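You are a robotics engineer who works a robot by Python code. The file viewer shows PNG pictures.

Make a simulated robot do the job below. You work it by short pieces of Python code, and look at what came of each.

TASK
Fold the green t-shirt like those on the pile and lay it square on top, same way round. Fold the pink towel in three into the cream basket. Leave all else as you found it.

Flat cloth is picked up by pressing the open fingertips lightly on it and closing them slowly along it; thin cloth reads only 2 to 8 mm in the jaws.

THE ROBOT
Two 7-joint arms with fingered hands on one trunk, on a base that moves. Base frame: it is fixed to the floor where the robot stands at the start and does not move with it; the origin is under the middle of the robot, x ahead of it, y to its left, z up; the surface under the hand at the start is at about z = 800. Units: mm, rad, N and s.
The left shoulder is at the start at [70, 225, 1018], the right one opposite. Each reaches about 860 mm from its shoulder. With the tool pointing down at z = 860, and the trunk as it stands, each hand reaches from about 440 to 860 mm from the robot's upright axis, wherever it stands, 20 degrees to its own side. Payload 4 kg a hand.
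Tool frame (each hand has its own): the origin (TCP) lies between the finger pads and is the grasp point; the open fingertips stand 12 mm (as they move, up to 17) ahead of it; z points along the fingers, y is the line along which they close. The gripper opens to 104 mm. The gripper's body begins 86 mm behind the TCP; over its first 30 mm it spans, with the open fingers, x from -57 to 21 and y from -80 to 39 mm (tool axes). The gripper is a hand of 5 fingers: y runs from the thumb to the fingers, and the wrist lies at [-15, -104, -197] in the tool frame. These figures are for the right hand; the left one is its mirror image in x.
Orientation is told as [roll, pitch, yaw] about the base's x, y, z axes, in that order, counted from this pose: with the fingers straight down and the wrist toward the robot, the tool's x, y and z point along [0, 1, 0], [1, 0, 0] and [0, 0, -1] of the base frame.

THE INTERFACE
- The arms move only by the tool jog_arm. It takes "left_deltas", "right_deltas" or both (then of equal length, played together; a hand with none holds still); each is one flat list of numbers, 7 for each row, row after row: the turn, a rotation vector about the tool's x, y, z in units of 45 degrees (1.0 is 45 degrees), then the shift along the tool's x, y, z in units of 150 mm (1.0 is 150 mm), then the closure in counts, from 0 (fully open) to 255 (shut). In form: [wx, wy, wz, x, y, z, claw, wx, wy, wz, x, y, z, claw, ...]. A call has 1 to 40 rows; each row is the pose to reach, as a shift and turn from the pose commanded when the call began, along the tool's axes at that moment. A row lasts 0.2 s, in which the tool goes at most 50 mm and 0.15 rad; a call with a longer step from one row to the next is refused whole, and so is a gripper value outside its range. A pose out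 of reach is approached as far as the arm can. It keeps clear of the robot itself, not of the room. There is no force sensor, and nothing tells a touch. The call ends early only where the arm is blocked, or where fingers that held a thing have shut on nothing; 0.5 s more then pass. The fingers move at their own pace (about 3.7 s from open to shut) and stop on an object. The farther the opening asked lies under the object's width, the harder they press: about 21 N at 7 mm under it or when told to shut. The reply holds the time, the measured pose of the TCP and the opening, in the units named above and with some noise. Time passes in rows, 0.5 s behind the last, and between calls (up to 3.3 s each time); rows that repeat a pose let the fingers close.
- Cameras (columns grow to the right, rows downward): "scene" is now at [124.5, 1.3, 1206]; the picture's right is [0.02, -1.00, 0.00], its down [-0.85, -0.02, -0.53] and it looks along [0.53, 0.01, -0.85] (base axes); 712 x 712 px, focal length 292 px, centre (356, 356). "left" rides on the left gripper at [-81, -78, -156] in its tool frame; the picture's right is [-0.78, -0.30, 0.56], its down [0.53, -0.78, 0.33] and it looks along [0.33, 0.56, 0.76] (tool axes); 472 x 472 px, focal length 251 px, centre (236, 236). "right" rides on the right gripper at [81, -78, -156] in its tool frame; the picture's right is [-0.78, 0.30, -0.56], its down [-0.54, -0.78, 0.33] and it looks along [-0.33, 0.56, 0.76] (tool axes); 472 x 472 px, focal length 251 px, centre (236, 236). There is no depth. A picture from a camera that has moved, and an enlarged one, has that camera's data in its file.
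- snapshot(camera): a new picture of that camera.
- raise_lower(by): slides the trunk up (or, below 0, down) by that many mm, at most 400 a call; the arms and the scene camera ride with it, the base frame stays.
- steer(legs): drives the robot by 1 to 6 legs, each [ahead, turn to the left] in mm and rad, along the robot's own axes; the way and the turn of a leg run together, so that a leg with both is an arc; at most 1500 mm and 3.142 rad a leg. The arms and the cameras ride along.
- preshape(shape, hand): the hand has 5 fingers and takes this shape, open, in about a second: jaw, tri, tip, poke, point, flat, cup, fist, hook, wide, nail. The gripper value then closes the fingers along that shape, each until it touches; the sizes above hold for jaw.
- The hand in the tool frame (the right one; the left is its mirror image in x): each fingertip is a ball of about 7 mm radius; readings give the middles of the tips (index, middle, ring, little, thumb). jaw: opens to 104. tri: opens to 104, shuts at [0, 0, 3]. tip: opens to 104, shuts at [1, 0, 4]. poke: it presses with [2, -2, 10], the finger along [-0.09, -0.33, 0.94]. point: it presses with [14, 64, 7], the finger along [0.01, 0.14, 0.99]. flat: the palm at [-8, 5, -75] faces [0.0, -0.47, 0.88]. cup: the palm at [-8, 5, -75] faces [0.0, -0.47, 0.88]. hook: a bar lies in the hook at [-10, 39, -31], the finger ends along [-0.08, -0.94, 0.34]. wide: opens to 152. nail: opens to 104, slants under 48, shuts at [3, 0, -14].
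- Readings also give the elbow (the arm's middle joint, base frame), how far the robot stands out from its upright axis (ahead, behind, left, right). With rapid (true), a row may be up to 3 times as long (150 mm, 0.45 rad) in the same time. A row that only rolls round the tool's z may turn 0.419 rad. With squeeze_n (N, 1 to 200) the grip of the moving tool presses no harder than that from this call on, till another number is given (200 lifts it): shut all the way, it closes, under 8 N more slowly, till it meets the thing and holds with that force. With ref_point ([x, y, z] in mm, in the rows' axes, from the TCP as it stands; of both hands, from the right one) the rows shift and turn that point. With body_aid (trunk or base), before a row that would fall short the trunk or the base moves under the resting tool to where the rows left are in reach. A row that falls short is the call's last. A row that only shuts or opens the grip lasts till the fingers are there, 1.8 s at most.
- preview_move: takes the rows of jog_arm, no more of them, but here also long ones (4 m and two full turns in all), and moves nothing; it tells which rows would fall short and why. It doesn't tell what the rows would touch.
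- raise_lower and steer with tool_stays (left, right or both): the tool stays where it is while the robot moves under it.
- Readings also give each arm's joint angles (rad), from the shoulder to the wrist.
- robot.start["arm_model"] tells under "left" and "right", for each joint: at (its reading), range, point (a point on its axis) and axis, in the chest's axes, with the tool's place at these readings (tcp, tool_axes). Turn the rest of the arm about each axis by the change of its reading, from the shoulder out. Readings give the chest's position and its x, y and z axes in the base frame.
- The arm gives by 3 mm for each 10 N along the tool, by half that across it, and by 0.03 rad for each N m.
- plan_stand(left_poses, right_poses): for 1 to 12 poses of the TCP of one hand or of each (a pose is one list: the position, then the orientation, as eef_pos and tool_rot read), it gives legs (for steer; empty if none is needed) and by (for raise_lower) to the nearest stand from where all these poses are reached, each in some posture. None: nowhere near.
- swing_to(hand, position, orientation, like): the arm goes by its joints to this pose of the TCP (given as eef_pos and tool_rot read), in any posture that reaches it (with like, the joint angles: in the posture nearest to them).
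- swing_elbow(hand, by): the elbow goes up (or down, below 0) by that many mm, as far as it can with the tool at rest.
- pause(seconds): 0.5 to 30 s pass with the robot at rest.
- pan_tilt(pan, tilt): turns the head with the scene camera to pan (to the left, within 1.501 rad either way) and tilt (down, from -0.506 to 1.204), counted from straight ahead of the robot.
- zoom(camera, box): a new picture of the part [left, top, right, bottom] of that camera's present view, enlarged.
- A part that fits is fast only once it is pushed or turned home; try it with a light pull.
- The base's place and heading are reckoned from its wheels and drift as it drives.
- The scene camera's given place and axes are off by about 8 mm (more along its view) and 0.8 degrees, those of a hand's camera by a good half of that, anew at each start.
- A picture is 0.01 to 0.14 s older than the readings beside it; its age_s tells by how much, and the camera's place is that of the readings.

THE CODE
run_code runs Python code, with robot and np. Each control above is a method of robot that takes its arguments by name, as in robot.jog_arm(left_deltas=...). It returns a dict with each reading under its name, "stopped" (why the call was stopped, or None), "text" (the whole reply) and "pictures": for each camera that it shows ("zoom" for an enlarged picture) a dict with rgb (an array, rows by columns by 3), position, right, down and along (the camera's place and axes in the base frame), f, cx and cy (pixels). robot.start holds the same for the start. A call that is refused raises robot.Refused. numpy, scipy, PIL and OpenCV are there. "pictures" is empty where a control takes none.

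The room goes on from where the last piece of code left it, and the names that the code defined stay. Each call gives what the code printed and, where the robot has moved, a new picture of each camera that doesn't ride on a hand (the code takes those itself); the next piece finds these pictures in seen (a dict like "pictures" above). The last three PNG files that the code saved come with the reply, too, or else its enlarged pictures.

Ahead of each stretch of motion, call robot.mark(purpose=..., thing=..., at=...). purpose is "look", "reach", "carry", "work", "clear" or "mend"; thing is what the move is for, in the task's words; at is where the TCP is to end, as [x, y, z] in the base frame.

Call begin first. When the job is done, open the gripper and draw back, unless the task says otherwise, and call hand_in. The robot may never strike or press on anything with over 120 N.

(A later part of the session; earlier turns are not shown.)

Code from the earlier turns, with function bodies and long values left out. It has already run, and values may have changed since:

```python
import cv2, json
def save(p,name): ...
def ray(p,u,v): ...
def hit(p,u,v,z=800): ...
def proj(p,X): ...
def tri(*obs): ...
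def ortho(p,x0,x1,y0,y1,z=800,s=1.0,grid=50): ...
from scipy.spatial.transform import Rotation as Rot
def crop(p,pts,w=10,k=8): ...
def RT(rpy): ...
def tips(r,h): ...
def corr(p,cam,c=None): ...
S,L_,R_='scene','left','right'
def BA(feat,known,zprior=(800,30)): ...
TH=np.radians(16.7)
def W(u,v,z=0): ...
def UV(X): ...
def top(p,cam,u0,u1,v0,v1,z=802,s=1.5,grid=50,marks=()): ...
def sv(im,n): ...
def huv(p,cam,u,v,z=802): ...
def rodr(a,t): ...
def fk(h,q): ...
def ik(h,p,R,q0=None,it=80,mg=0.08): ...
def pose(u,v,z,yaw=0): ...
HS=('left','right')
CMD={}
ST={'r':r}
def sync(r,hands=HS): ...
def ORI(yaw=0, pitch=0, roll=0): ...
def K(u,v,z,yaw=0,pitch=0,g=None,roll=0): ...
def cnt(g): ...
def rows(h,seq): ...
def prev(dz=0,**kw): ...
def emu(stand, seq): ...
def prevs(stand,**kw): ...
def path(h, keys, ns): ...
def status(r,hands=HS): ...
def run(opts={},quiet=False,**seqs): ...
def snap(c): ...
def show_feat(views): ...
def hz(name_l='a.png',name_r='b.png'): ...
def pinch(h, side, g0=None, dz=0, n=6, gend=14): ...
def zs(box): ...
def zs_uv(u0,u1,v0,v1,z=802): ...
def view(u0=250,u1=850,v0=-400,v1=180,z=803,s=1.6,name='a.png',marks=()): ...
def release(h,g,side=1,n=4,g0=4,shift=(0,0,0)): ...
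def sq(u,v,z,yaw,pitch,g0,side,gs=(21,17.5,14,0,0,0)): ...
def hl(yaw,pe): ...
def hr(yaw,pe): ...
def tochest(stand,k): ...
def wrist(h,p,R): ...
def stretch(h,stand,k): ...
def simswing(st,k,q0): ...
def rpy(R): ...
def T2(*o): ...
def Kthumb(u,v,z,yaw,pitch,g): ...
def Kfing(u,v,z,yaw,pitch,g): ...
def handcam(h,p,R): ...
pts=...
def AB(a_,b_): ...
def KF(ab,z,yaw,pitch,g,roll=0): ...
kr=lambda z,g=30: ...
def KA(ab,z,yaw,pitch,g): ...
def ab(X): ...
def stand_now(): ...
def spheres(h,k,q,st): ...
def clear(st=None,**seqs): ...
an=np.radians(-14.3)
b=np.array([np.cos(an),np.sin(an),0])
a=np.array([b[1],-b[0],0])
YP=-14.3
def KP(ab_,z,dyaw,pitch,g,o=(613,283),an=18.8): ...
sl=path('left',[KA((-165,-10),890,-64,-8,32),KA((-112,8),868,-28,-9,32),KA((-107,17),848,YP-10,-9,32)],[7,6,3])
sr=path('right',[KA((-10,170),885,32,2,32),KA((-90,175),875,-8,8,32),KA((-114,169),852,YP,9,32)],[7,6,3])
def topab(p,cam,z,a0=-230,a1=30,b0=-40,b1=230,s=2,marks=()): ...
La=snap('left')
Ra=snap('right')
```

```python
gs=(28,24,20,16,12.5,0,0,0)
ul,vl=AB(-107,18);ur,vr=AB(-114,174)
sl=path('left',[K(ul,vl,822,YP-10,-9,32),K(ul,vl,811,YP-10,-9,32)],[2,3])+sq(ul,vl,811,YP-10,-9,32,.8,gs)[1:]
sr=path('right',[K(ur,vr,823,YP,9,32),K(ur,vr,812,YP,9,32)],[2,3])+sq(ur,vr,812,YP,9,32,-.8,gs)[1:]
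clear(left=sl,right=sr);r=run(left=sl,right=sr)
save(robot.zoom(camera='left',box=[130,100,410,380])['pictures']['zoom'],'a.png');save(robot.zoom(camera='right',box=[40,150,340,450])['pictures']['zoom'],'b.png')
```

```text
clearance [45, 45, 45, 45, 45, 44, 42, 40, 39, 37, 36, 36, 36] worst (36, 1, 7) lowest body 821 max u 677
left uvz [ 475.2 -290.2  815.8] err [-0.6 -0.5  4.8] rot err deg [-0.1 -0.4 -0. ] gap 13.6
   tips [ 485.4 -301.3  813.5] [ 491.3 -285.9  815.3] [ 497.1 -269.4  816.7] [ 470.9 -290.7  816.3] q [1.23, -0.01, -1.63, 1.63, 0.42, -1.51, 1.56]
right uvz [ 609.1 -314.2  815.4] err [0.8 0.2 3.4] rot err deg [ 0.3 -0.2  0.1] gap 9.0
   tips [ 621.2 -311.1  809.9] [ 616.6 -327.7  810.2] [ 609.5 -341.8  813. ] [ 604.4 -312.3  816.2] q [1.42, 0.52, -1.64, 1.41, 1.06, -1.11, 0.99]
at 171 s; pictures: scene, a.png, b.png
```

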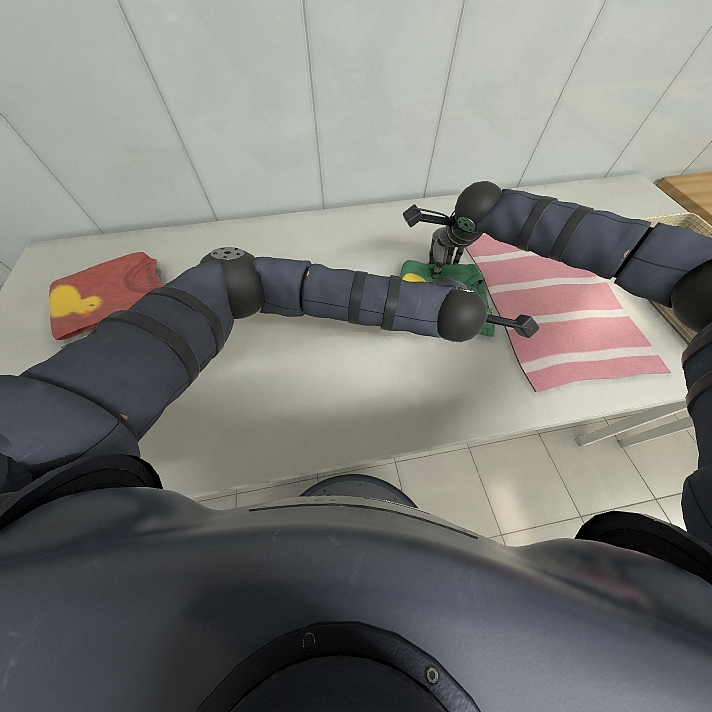

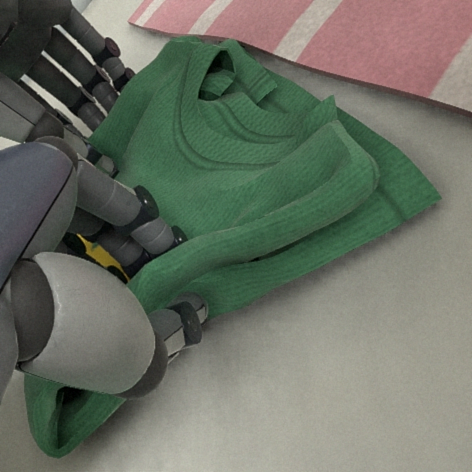

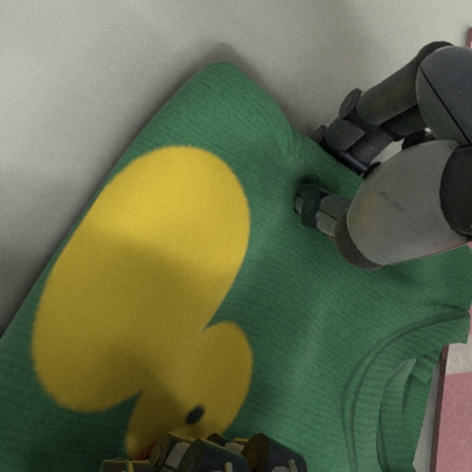

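```python
robot.mark(purpose='carry',thing='folded green t-shirt to the pile',at=[float(x) for x in W(607,395,850)])
GL=ab(UV(CMD['left'][0]));GR=ab(UV(CMD['right'][0]));print(GL,GR)
sl=path('left',[KA((GL[0],GL[1]),828,YP-10,-9,0),KA((GL[0]-6,GL[1]-2),860,YP-10,-9,0)],[3,3])
sr=path('right',[KA((GR[0],GR[1]),828,YP,9,0),KA((GR[0]-6,GR[1]+2),860,YP,9,0)],[3,3])
r=run(left=sl,right=sr)
save(snap('left'),'a.png');save(snap('right'),'b.png');save(zs([370,235,520,365]),'c.png')
```

```text
[-105.1   28.6  811. ] [-114.   163.2  812. ]
left uvz [ 475.8 -282.9  860.2] err [0.5 0.4 0.2] rot err deg [0.  0.2 0.1] gap 10.1
   tips [ 487.2 -292.8  858.6] [ 492.5 -278.   858.7] [ 494.9 -259.9  860.5] [ 471.6 -282.9  859.3] q [1.28, 0.01, -1.55, 1.7, 0.49, -1.59, 1.52]
right uvz [ 612.3 -309.1  860.3] err [ 0.6 -0.1  0.3] rot err deg [0.2 0.1 0.1] gap 6.0
   tips [ 625.4 -305.2  854.2] [ 619.2 -321.2  854.7] [ 610.2 -337.5  858.5] [ 607.7 -305.8  859.7] q [1.5, 0.52, -1.62, 1.43, 1.13, -1.18, 0.97]
at 173 s; pictures: scene, a.png, b.png, c.png
```

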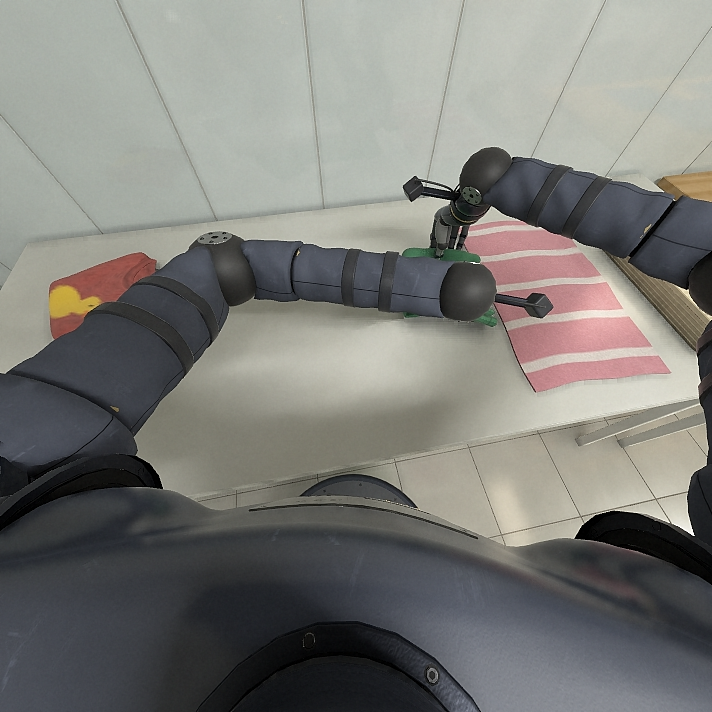

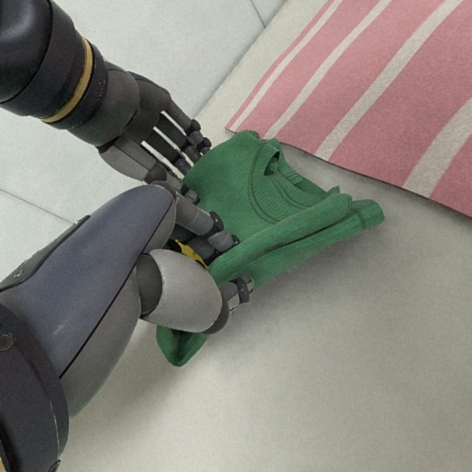

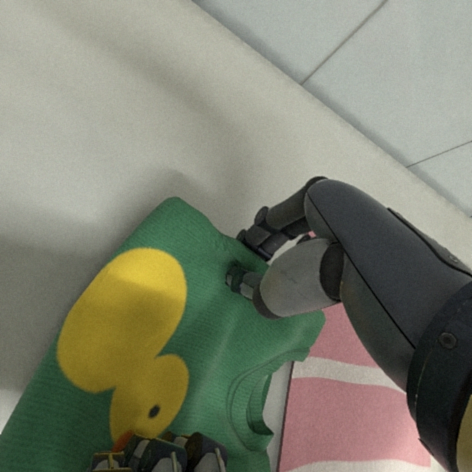

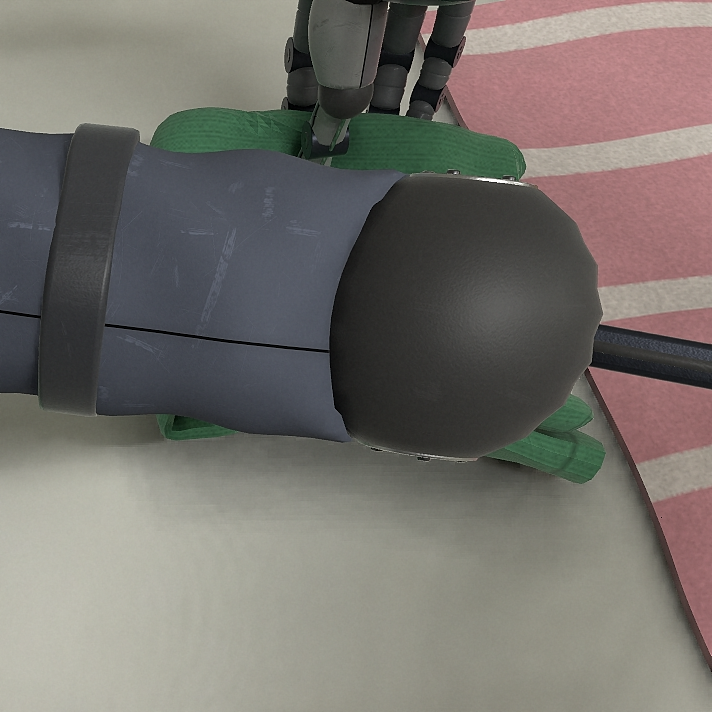

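```python
sl=path('left',[KA((GL[0]-40,GL[1]-2),910,YP-10,-9,0)],[4])
sr=path('right',[KA((GR[0]-40,GR[1]+2),910,YP,9,0)],[4])
r=run(left=sl,right=sr)
Zl=robot.zoom(camera='left',box=[150,100,410,380])['pictures']['zoom'];save(Zl,'a.png');Ra=snap('right');save(Ra,'b.png');Zs=zs([360,220,520,365]);save(Zs,'c.png')
```

```text
left uvz [ 483.7 -250.1  910.2] err [0.1 0.4 0.2] rot err deg [0.  0.2 0.1] gap 5.3
   tips [ 495.  -260.1  907.4] [ 500.  -245.4  907.3] [ 500.6 -226.8  910.1] [ 480.1 -250.3  908.6] q [1.36, 0.1, -1.48, 1.84, 0.58, -1.66, 1.49]
right uvz [ 620.2 -275.7  910. ] err [0.1 0.4 0. ] rot err deg [0.2 0.1 0.1] gap 6.0
   tips [ 633.4 -271.7  903.9] [ 627.1 -287.8  904.4] [ 618.1 -304.1  908.2] [ 615.7 -272.3  909.4] q [1.58, 0.45, -1.59, 1.42, 1.18, -1.27, 1.0]
at 175 s; pictures: scene, a.png, b.png, c.png
```

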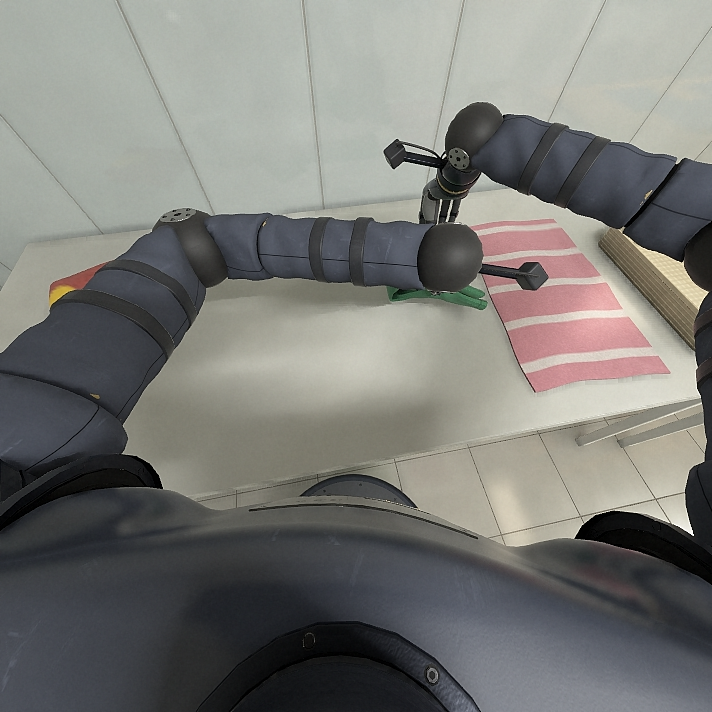

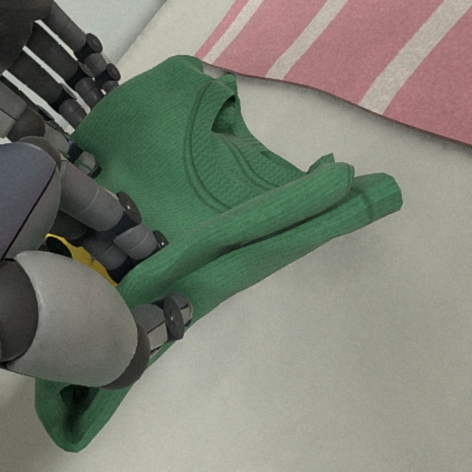

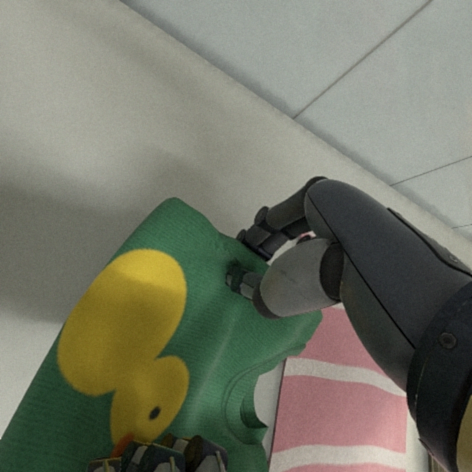

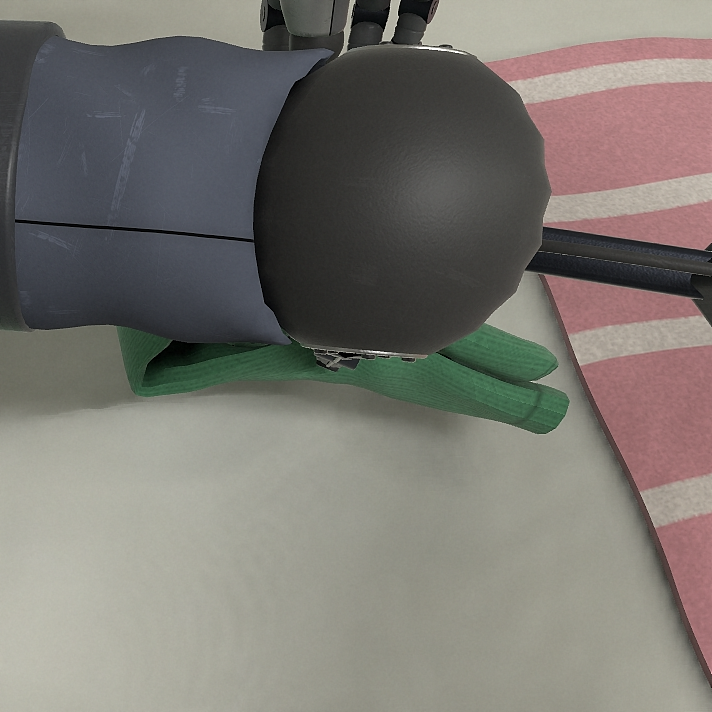

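```python
st=stand_now();print(st)
h0=np.radians(st[2]);h1=np.radians(35);d=np.linalg.solve(np.array([[np.cos(h0),np.cos(h1)],[np.sin(h0),np.sin(h1)]]),np.array([20-st[0],235-st[1]]));print(d)
r=robot.steer(legs=[[float(d[0]),0],[0,float(h1-h0)],[float(d[1]),0]]);print(r['stopped'],r['time_s']);sync(r);print(stand_now());status(r)
La=snap('left');save(La,'a.png');Ra=snap('right');save(Ra,'b.png')
```

```text
(np.float64(32.38398819069738), np.float64(-8.984837720558602), np.float64(-16.642704220486916), 1122.6)
[-263.9  293.6]
None 182.3
(np.float64(21.52543750314164), np.float64(233.5656557379495), np.float64(34.75161000274793), 1122.5)
left uvz [493.1 435.1 907.8] err [0. 0. 0.] rot err deg [0. 0. 0.] gap 5.1
   tips [507.6 437.7 905.5] [499.6 450.7 904.9] [485.6 462.8 907.7] [490.2 432.1 906.7] q [1.36, 0.1, -1.48, 1.83, 0.58, -1.66, 1.48]
right uvz [599.  525.6 907.8] err [0. 0. 0.] rot err deg [0. 0. 0.] gap 5.8
   tips [604.2 538.3 901.6] [612.3 523.1 901.9] [619.8 506.2 906. ] [592.2 526.3 907.8] q [1.58, 0.45, -1.58, 1.42, 1.18, -1.28, 0.99]
at 183 s; pictures: scene, a.png, b.png
```

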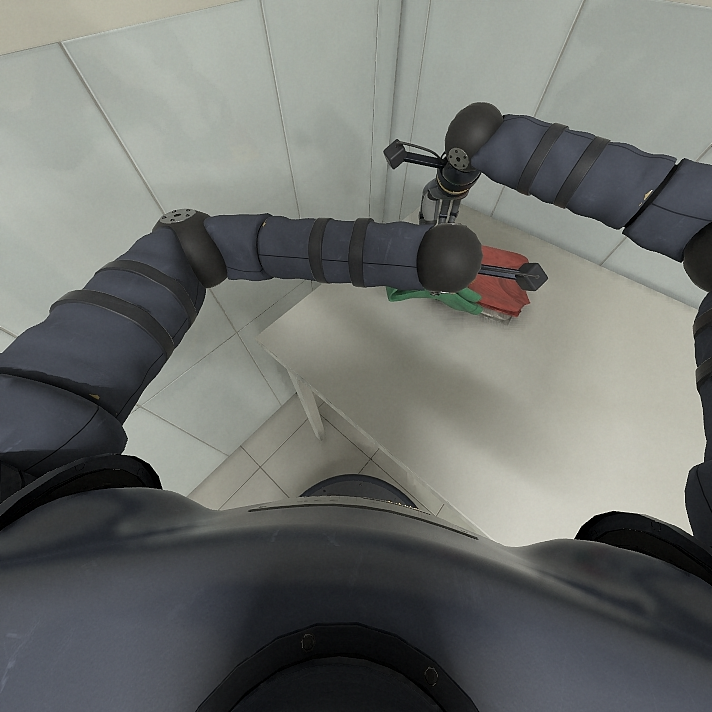

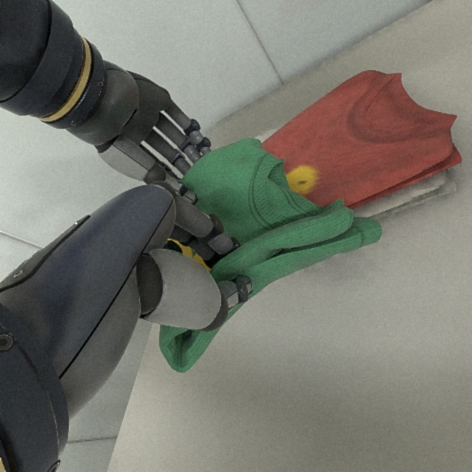

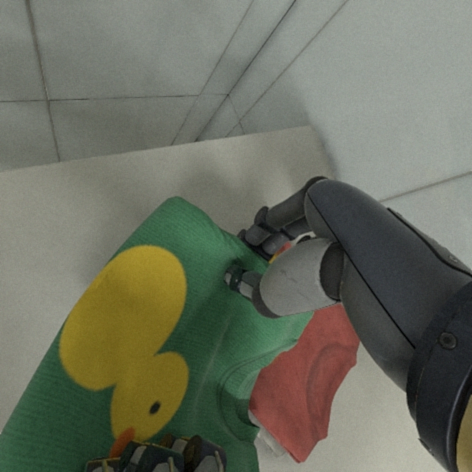

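```python
Zs=zs([440,225,560,345]);save(Zs,'c.png')
sv(np.hstack([top(La,L_,540,840,250,560,z=834,s=2),top(Ra,R_,540,840,250,560,z=834,s=2)]),'a.png')
sc=snap('scene');sv(top(sc,S,150,1000,0,750,z=800,s=1),'b.png')
for nm,px in dict(necknear=(457,116),neckfar=(402,73),eye=(304,183)).items(): print(nm,huv(La,L_,*px,z=834))
print('hem near',huv(La,L_,461,161,822))
```

```text
necknear [661.9 282.3 834. ]
neckfar [754.1 314.6 834. ]
eye [635.  423.2 834. ]
hem near [621.  286.2 822. ]
at 184 s; pictures: c.png, a.png, b.png
```

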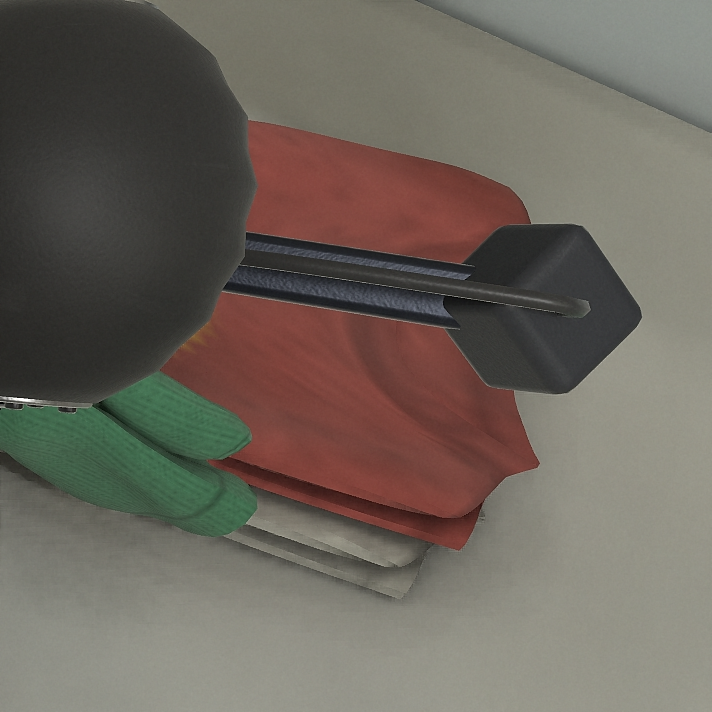

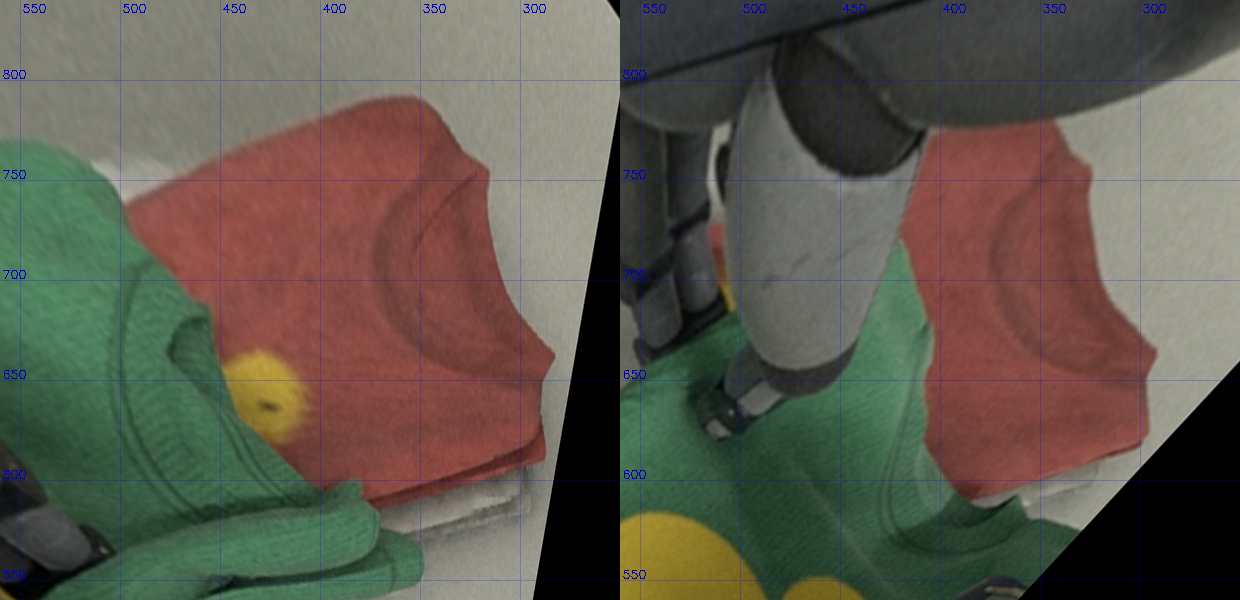

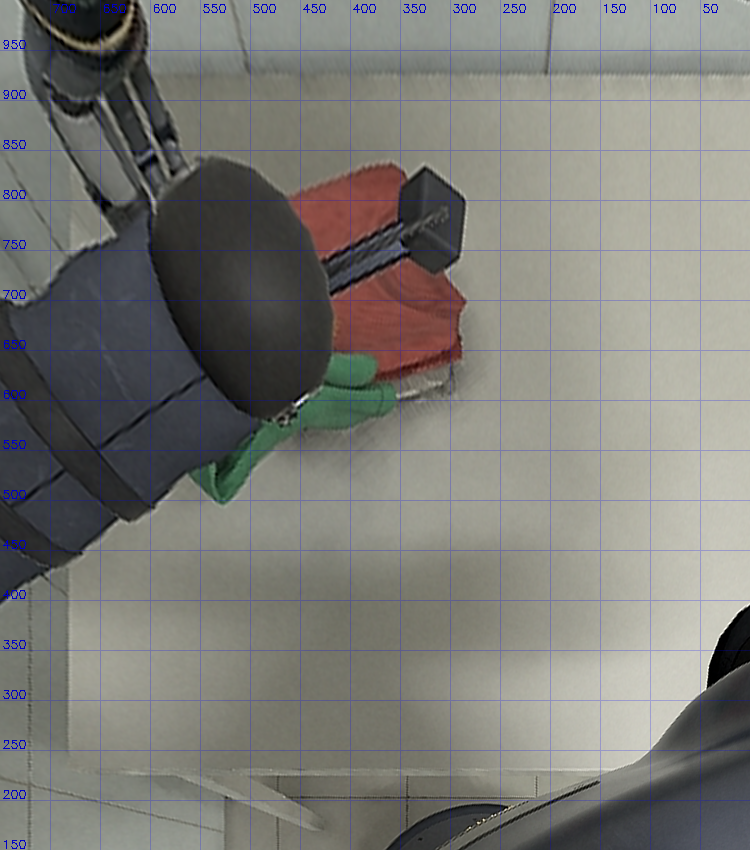

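```python
OP=(614,282)
robot.mark(purpose='carry',thing='folded green t-shirt onto the pile',at=[float(x) for x in KP((GL[0],GL[1]),850,0,0,0,OP)[0]])
for h in HS: CMD[h][2]=0
def rigid(n,o0,an0,z0,o1,an1,z1,gl,gr,ease=True):
    sl=[];sr=[]
    for t in np.linspace(0,1,n+1)[1:]:
        s=t*t*(3-2*t) if ease else t
        c=np.array(o0)+(np.array(o1)-np.array(o0))*s;an=an0+(an1-an0)*s;z=z0+(z1-z0)*s
        sl.append(KP(gl[:2],z,gl[2],gl[3],0,c,an));sr.append(KP(gr[:2],z,gr[2],gr[3],0,c,an))
    return sl,sr
gl=(GL[0],GL[1]-2,-10,-9);gr=(GR[0],GR[1]+2,0,9)
pl,pr_=UV(CMD['left'][0]),UV(CMD['right'][0])
an0=np.degrees(np.arctan2(*(pr_-pl)[[1,0]])-np.arctan2(-(gr[0]-gl[0]),gr[1]-gl[1]));t=np.radians(an0)
o0=pl[:2]-gl[0]*np.array([np.sin(t),-np.cos(t)])-gl[1]*np.array([np.cos(t),np.sin(t)]);print(an0,o0)
sl,sr=rigid(10,o0,an0,908,(OP[0]+2,OP[1]-6),18.8,892,gl,gr)
clear(left=sl,right=sr);r=run(left=sl,right=sr)
La=snap('left');save(La,'a.png');Ra=snap('right');save(Ra,'b.png');save(zs([430,200,570,340]),'c.png')
```

```text
36.857811988886866 [534.9 335.1]
clearance [39, 39, 39, 39, 38, 36, 35, 34, 32, 32] worst (32, 8, 13) lowest body 904 max u 798
left uvz [605.9 382.5 893.6] err [-1.5 -1.6  1.6] rot err deg [ 0.3 -0.2  0.1] gap 5.3
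   tips [620.4 380.5 891.4] [616.9 395.3 890.9] [607.3 411.2 893.6] [602.2 380.5 892.4] q [1.37, -0.11, -1.48, 1.34, 0.64, -1.21, 1.1]
right uvz [733.3 435.5 894. ] err [-2.4 -1.7  2. ] rot err deg [ 0.3 -0.1 -0.1] gap 5.5
   tips [742.2 445.9 888. ] [745.1 428.8 888.2] [746.9 410.4 892.3] [727.5 437.  893.3] q [1.54, 0.58, -1.58, 1.17, 1.16, -1.23, 0.95]
at 187 s; pictures: scene, a.png, b.png, c.png
```

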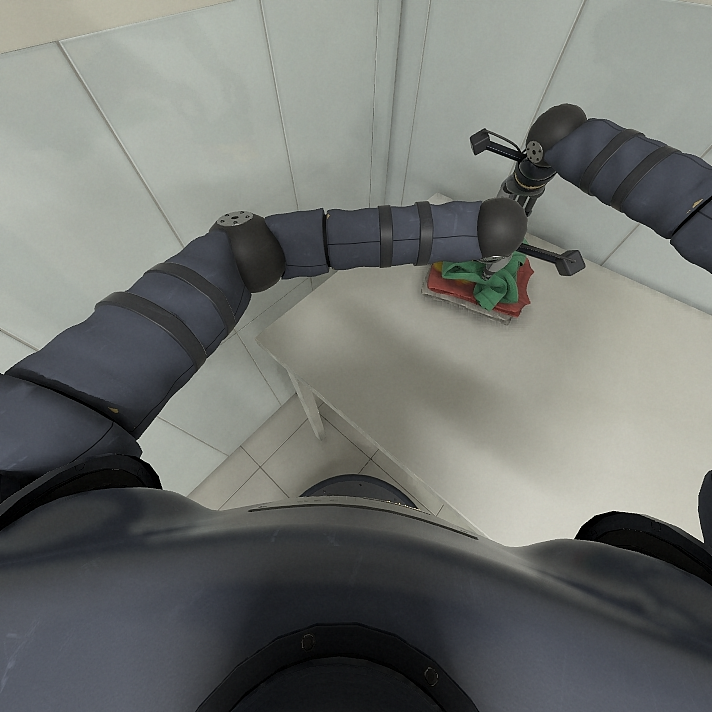

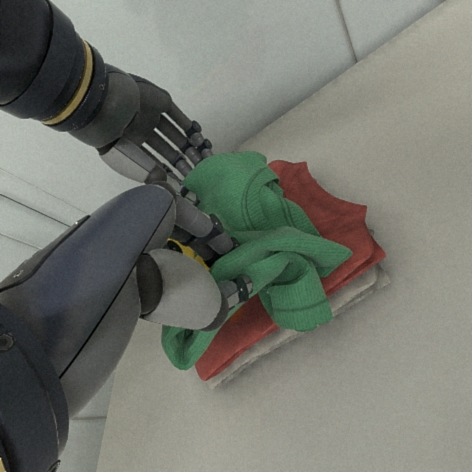

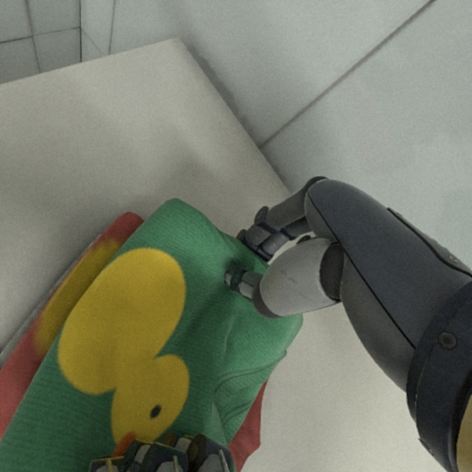

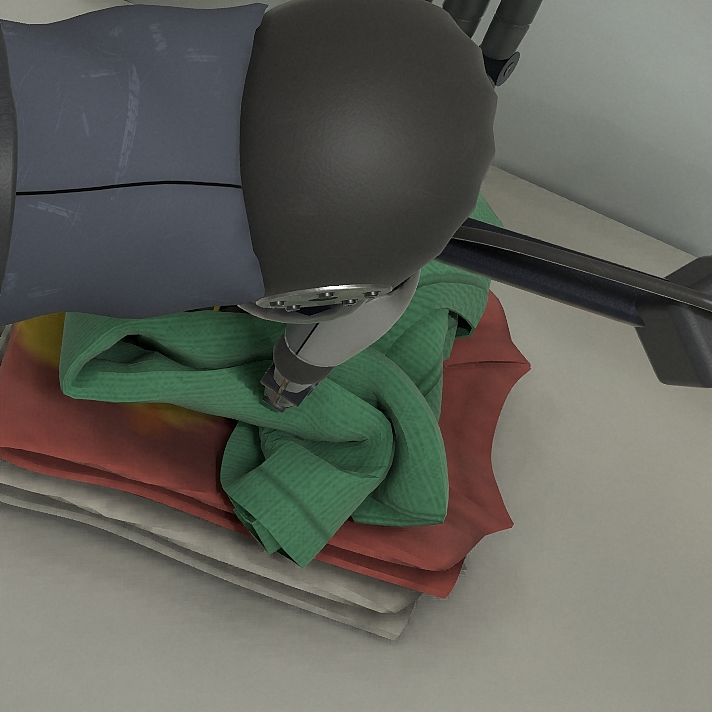

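```python
robot.mark(purpose='mend',thing='folded green t-shirt, hem end tucked under',at=[float(x) for x in KP(gl[:2],985,0,0,0,(OP[0]-15,OP[1]))[0]])
sl,sr=rigid(8,(OP[0]+2,OP[1]-6),18.8,892,(OP[0]-14,OP[1]+2),18.8,985,gl,gr)
clear(left=sl,right=sr);r=run(left=sl,right=sr)
La=snap('left');save(La,'a.png');Ra=snap('right');save(Ra,'b.png');Zs=zs([410,170,580,340]);save(Zs,'c.png')
```

```text
clearance [31, 30, 29, 28, 27, 27, 26, 26] worst (26, 8, 13) lowest body 908 max u 797
left uvz [589.  390.6 986.4] err [-2.3 -1.5  1.4] rot err deg [ 0.3 -0.3  0.2] gap 5.3
   tips [603.5 388.6 984.3] [600.  403.4 983.7] [590.4 419.3 986.4] [585.3 388.6 985.2] q [1.62, -0.06, -1.51, 1.44, 0.88, -1.25, 1.14]
right uvz [717.2 443.3 986.9] err [-2.4 -1.9  1.9] rot err deg [ 0.3 -0.1 -0.1] gap 5.5
   tips [726.2 453.7 980.9] [729.1 436.7 981.1] [730.9 418.2 985.2] [711.5 444.8 986.2] q [1.67, 0.56, -1.52, 1.2, 1.22, -1.4, 0.93]
at 189 s; pictures: scene, a.png, b.png, c.png
```

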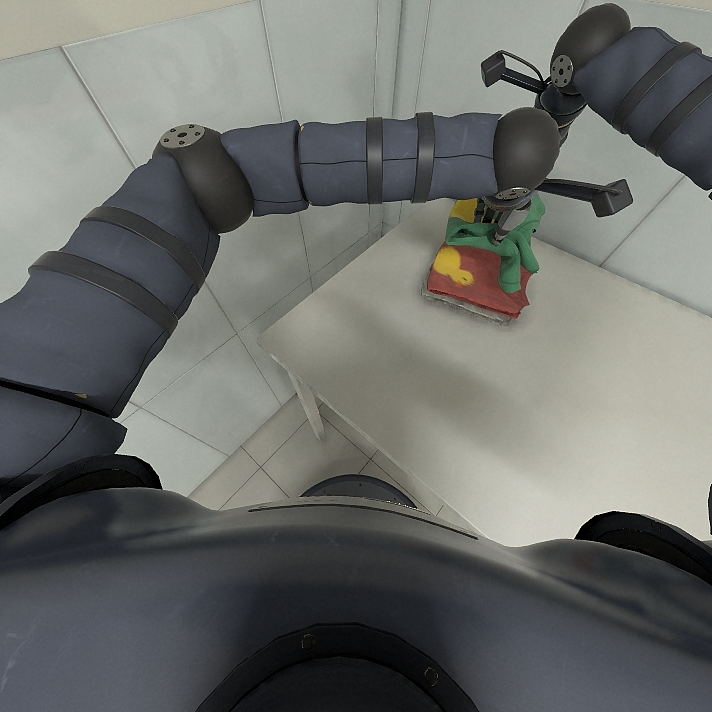

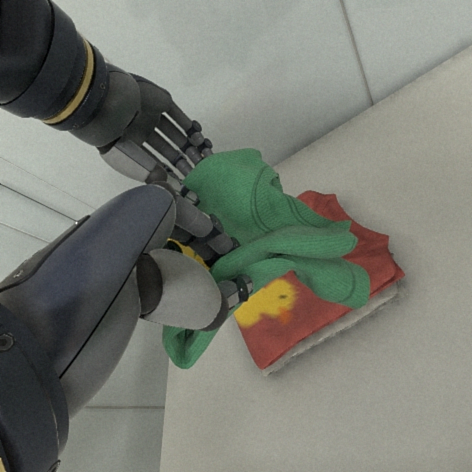

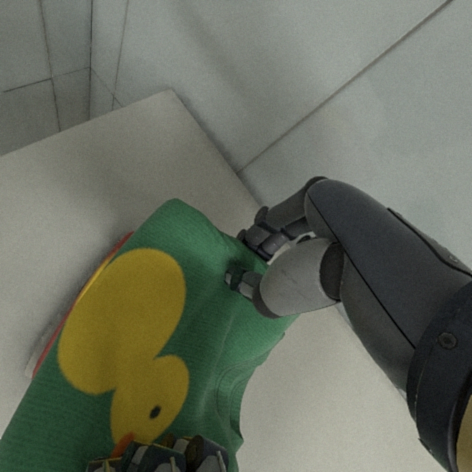

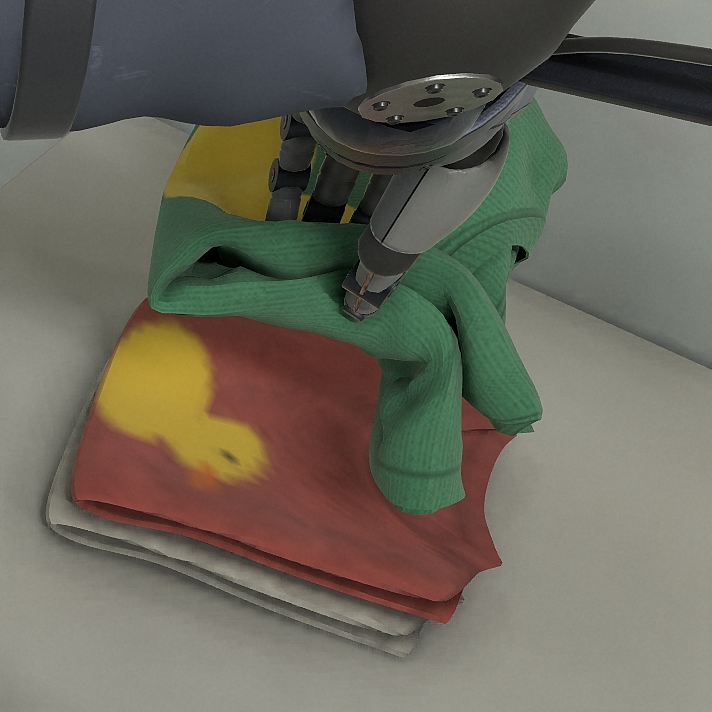

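```python
Zl=robot.zoom(camera='left',box=[150,130,410,390])['pictures']['zoom'];save(Zl,'a.png')
def pab(X,o=OP,an=18.8):
    t=np.radians(an);d=X[:2]-np.array(o);return np.array([d@[np.sin(t),-np.cos(t)],d@[np.cos(t),np.sin(t)],X[2]])
for nm,o in {'hem tip':((Zs,S,440,510),(La,L_,364,303)),'sh tip':((Zs,S,535,425),(La,L_,355,245)),'fold n':((Zs,S,155,310),(La,L_,183,368)),'red neck n':((Zs,S,502,566),(La,L_,389,237)),'red hem n':((Zs,S,449,623),(La,L_,405,273)),'red fold n':((Zs,S,73,500),(La,L_,261,367)),'red eye':((Zs,S,229,457),(La,L_,284,298))}.items():
    X,e=T2(*o);print(nm,pab(X),e)
for h in HS: print(h,pab(UV(np.array(ST['r'][h+'_eef_pos']))))
```

```text
hem tip [-51.4 -29.4 923.3] [2.2, 2.2]
sh tip [-30.8  -5.4 956.1] [1.0, 1.0]
fold n [-189.9  -10.6  970.8] [2.6, 2.6]
red neck n [ 15.   49.2 828.2] [0.2, 0.2]
red hem n [ -2.   10.3 818.9] [0.3, 0.3]
red fold n [-200.1   12.3  827.3] [0.5, 0.5]
red eye [-129.3   65.3  834.2] [0.9, 0.9]
left [-110.9   11.3  986.4]
right [-119.4  149.7  986.9]
at 189 s; pictures: a.png
```

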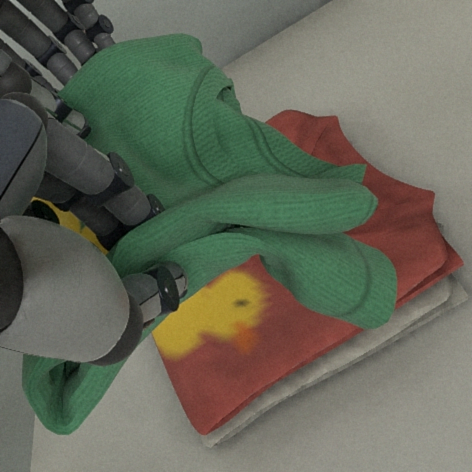

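```python
OP2=np.array([620.7,285.6]);t=np.radians(18.8);ap=np.array([np.sin(t),-np.cos(t)]);bp=np.array([np.cos(t),np.sin(t)])
def both(keys,ns,g=0):
    return (path('left',[KP((gl[0]+da,gl[1]+db-sp),z,gl[2],gl[3],g,OP2) for da,db,z,sp in keys],ns),path('right',[KP((gr[0]+da,gr[1]+db+sp),z,gr[2],gr[3],g,OP2) for da,db,z,sp in keys],ns))
robot.mark(purpose='carry',thing='folded green t-shirt onto the pile',at=[float(x) for x in KP(gl[:2],851,0,0,0,OP2)[0]])
sl,sr=both([(48,6,965,0),(55,8,925,0),(38,6,899,0),(17,3,873,0)],[4,3,3,3])
clear(left=sl,right=sr);r=run(left=sl,right=sr)
La=snap('left');save(La,'a.png');Ra=snap('right');save(Ra,'b.png');Zs=zs([410,200,560,350]);save(Zs,'c.png')
```

```text
clearance [18, 11, 7, 5, 6, 8, 10, 12, 15, 18, 21, 24, 27] worst (5, 8, 13) lowest body 885 max u 828
left uvz [618.8 377.3 874.8] err [-1.5 -1.3  1.8] rot err deg [ 0.3 -0.1  0.1] gap 5.3
   tips [633.3 375.2 872.6] [629.9 390.1 872.1] [619.2 405.6 874.1] [615.1 375.3 873.6] q [1.43, -0.16, -1.63, 1.24, 0.72, -1.09, 1.18]
right uvz [746.7 429.9 875.5] err [-1.9 -1.7  2.5] rot err deg [ 0.3 -0.1 -0.1] gap 5.5
   tips [755.7 440.4 869.5] [758.6 423.3 869.7] [760.4 404.9 873.8] [741.  431.5 874.8] q [1.49, 0.57, -1.55, 1.11, 1.14, -1.19, 0.9]
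at 193 s; pictures: scene, a.png, b.png, c.png
```

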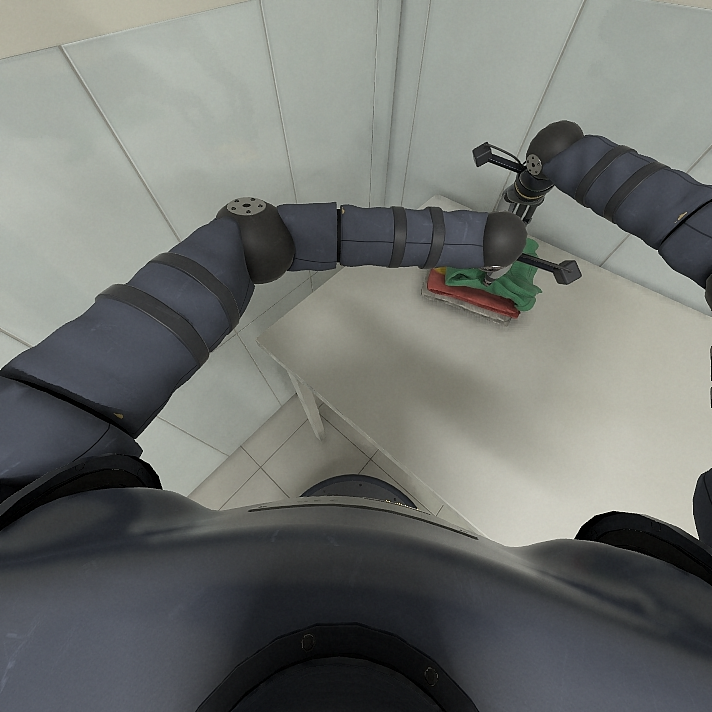

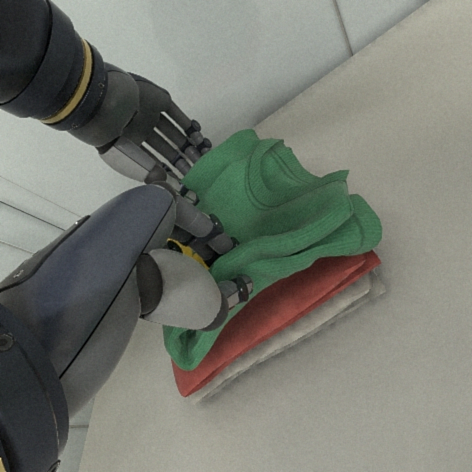

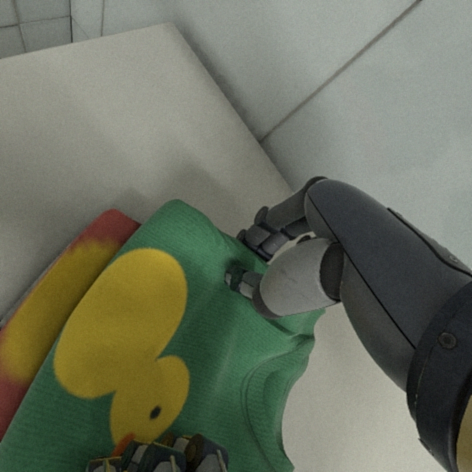

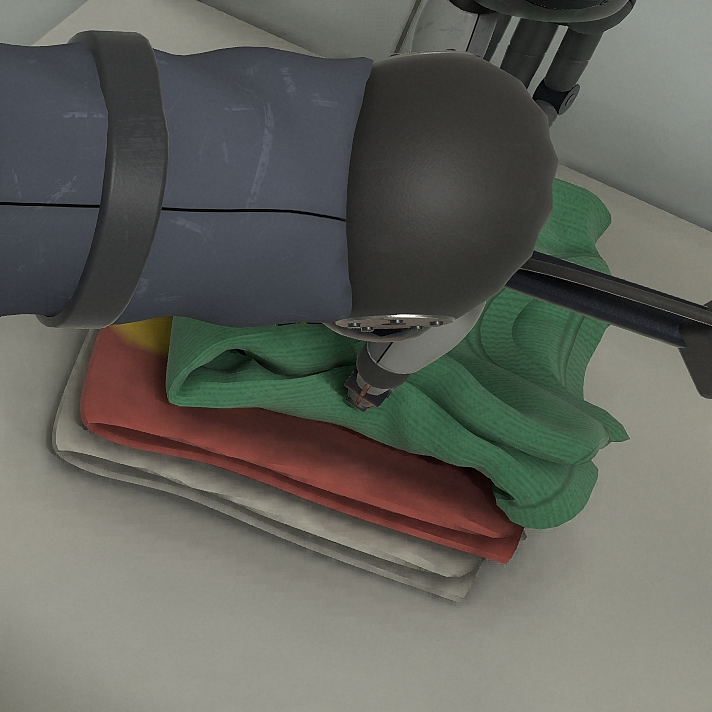

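```python
sl,sr=both([(4,1,860,1),(-4,0,850,2)],[2,3])
clear(left=sl,right=sr);r=run(left=sl,right=sr)
La=snap('left');save(La,'a.png');Ra=snap('right');save(Ra,'b.png');Zs=zs([410,200,560,350]);save(Zs,'c.png')
```

```text
clearance [30, 32, 33, 35, 35] worst (30, 8, 13) lowest body 862 max u 808
left uvz [607.7 391.8 859. ] err [-1.1 -5.1  9. ] rot err deg [ 0.6 -0.9 -0.1] gap 5.5
   tips [622.3 389.7 857. ] [618.8 404.  857.3] [609.4 421.2 858.9] [604.  389.8 857.8] q [1.35, -0.09, -1.59, 1.31, 0.62, -1.1, 1.16]
right uvz [738.5 447.3 857.7] err [-2.5 -3.9  7.7] rot err deg [ 0.4 -0.2 -0.1] gap 5.5
   tips [747.4 457.7 851.7] [751.  439.8 852.3] [752.2 423.  856.7] [734.  448.2 857.6] q [1.46, 0.52, -1.56, 1.07, 1.11, -1.17, 0.93]
at 194 s; pictures: scene, a.png, b.png, c.png
```

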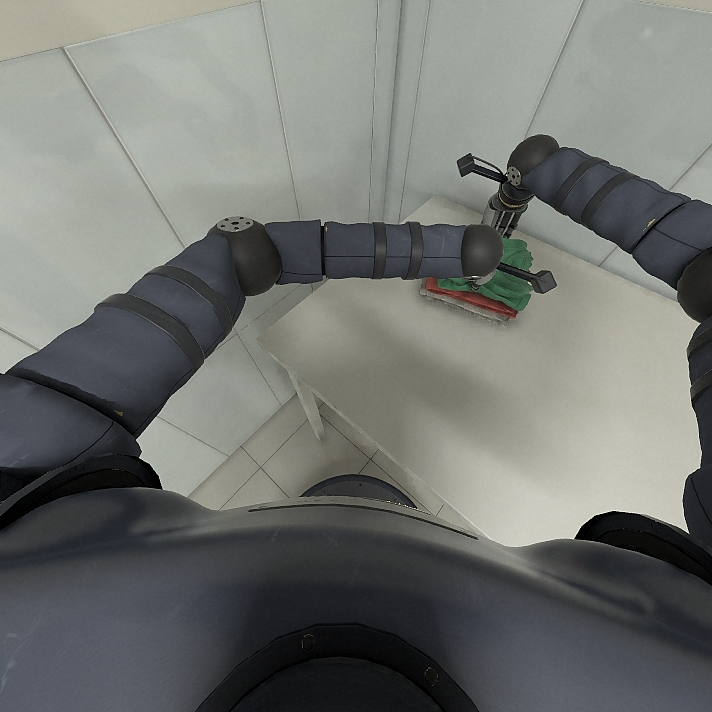

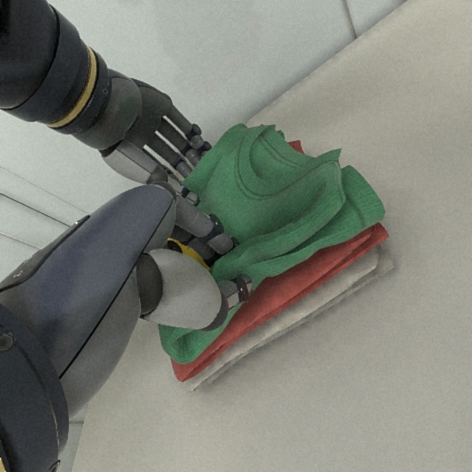

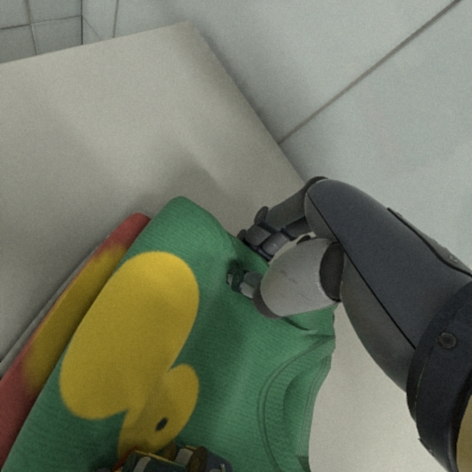

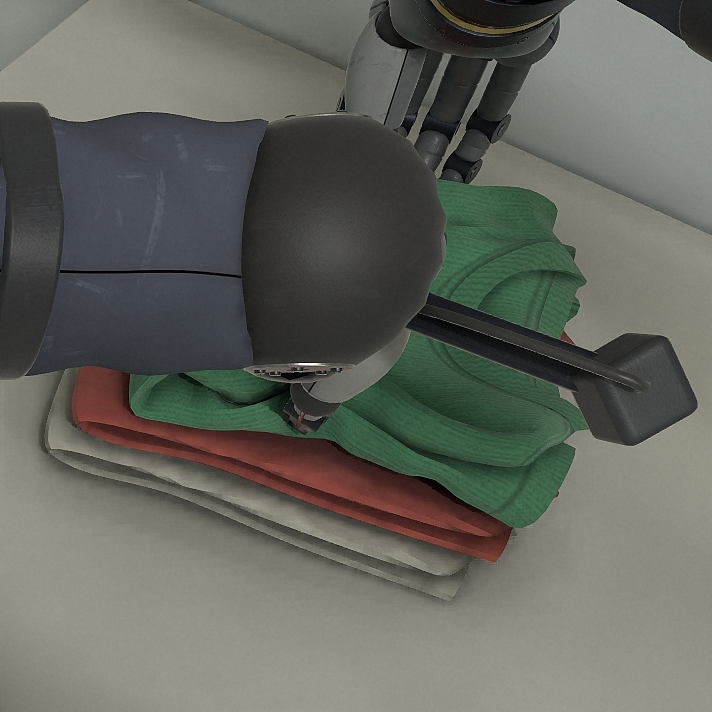

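```python
Zl=robot.zoom(camera='left',box=[150,115,410,395])['pictures']['zoom'];save(Zl,'a.png')
for nm,o in {'hem n':((Zs,S,527,527),(La,L_,384,219)),'neck n':((Zs,S,589,428),(La,L_,341,149)),'fold n':((Zs,S,133,412),(La,L_,178,362)),'red hem n':((Zs,S,499,561),(La,L_,388,237)),'red fold n':((Zs,S,75,425),(La,L_,178,377)),'gray hem n':((Zs,S,458,599),(La,L_,394,270))}.items():
    X,e=T2(*o);print(nm,pab(X,OP2),e)
def topp(p,cam,z,**k):
    global a,b
    sa,sb,so=a,b,pts['hem n'];a=np.r_[ap,0];b=np.r_[bp,0];pts['hem n']=np.r_[OP2,0]
    im=topab(p,cam,z,**k);a,b=sa,sb;pts['hem n']=so;return im
sv(np.vstack([np.hstack([topp(Ra,R_,z,a0=-240,a1=40),topp(La,L_,z,a0=-240,a1=40)]) for z in (832,858)]),'b.png')
```

```text
hem n [ -5.7  -4.6 849.5] [0.1, 0.1]
neck n [ 15.6  65.6 849.6] [1.9, 1.9]
fold n [-178.6   -0.1  852.4] [4.0, 4.0]
red hem n [ -5.9  -1.4 822.5] [0.4, 0.4]
red fold n [-201.9    3.1  830.9] [3.6, 3.6]
gray hem n [-16.4 -16.2 808.3] [1.3, 1.3]
at 198 s; pictures: a.png, b.png
```

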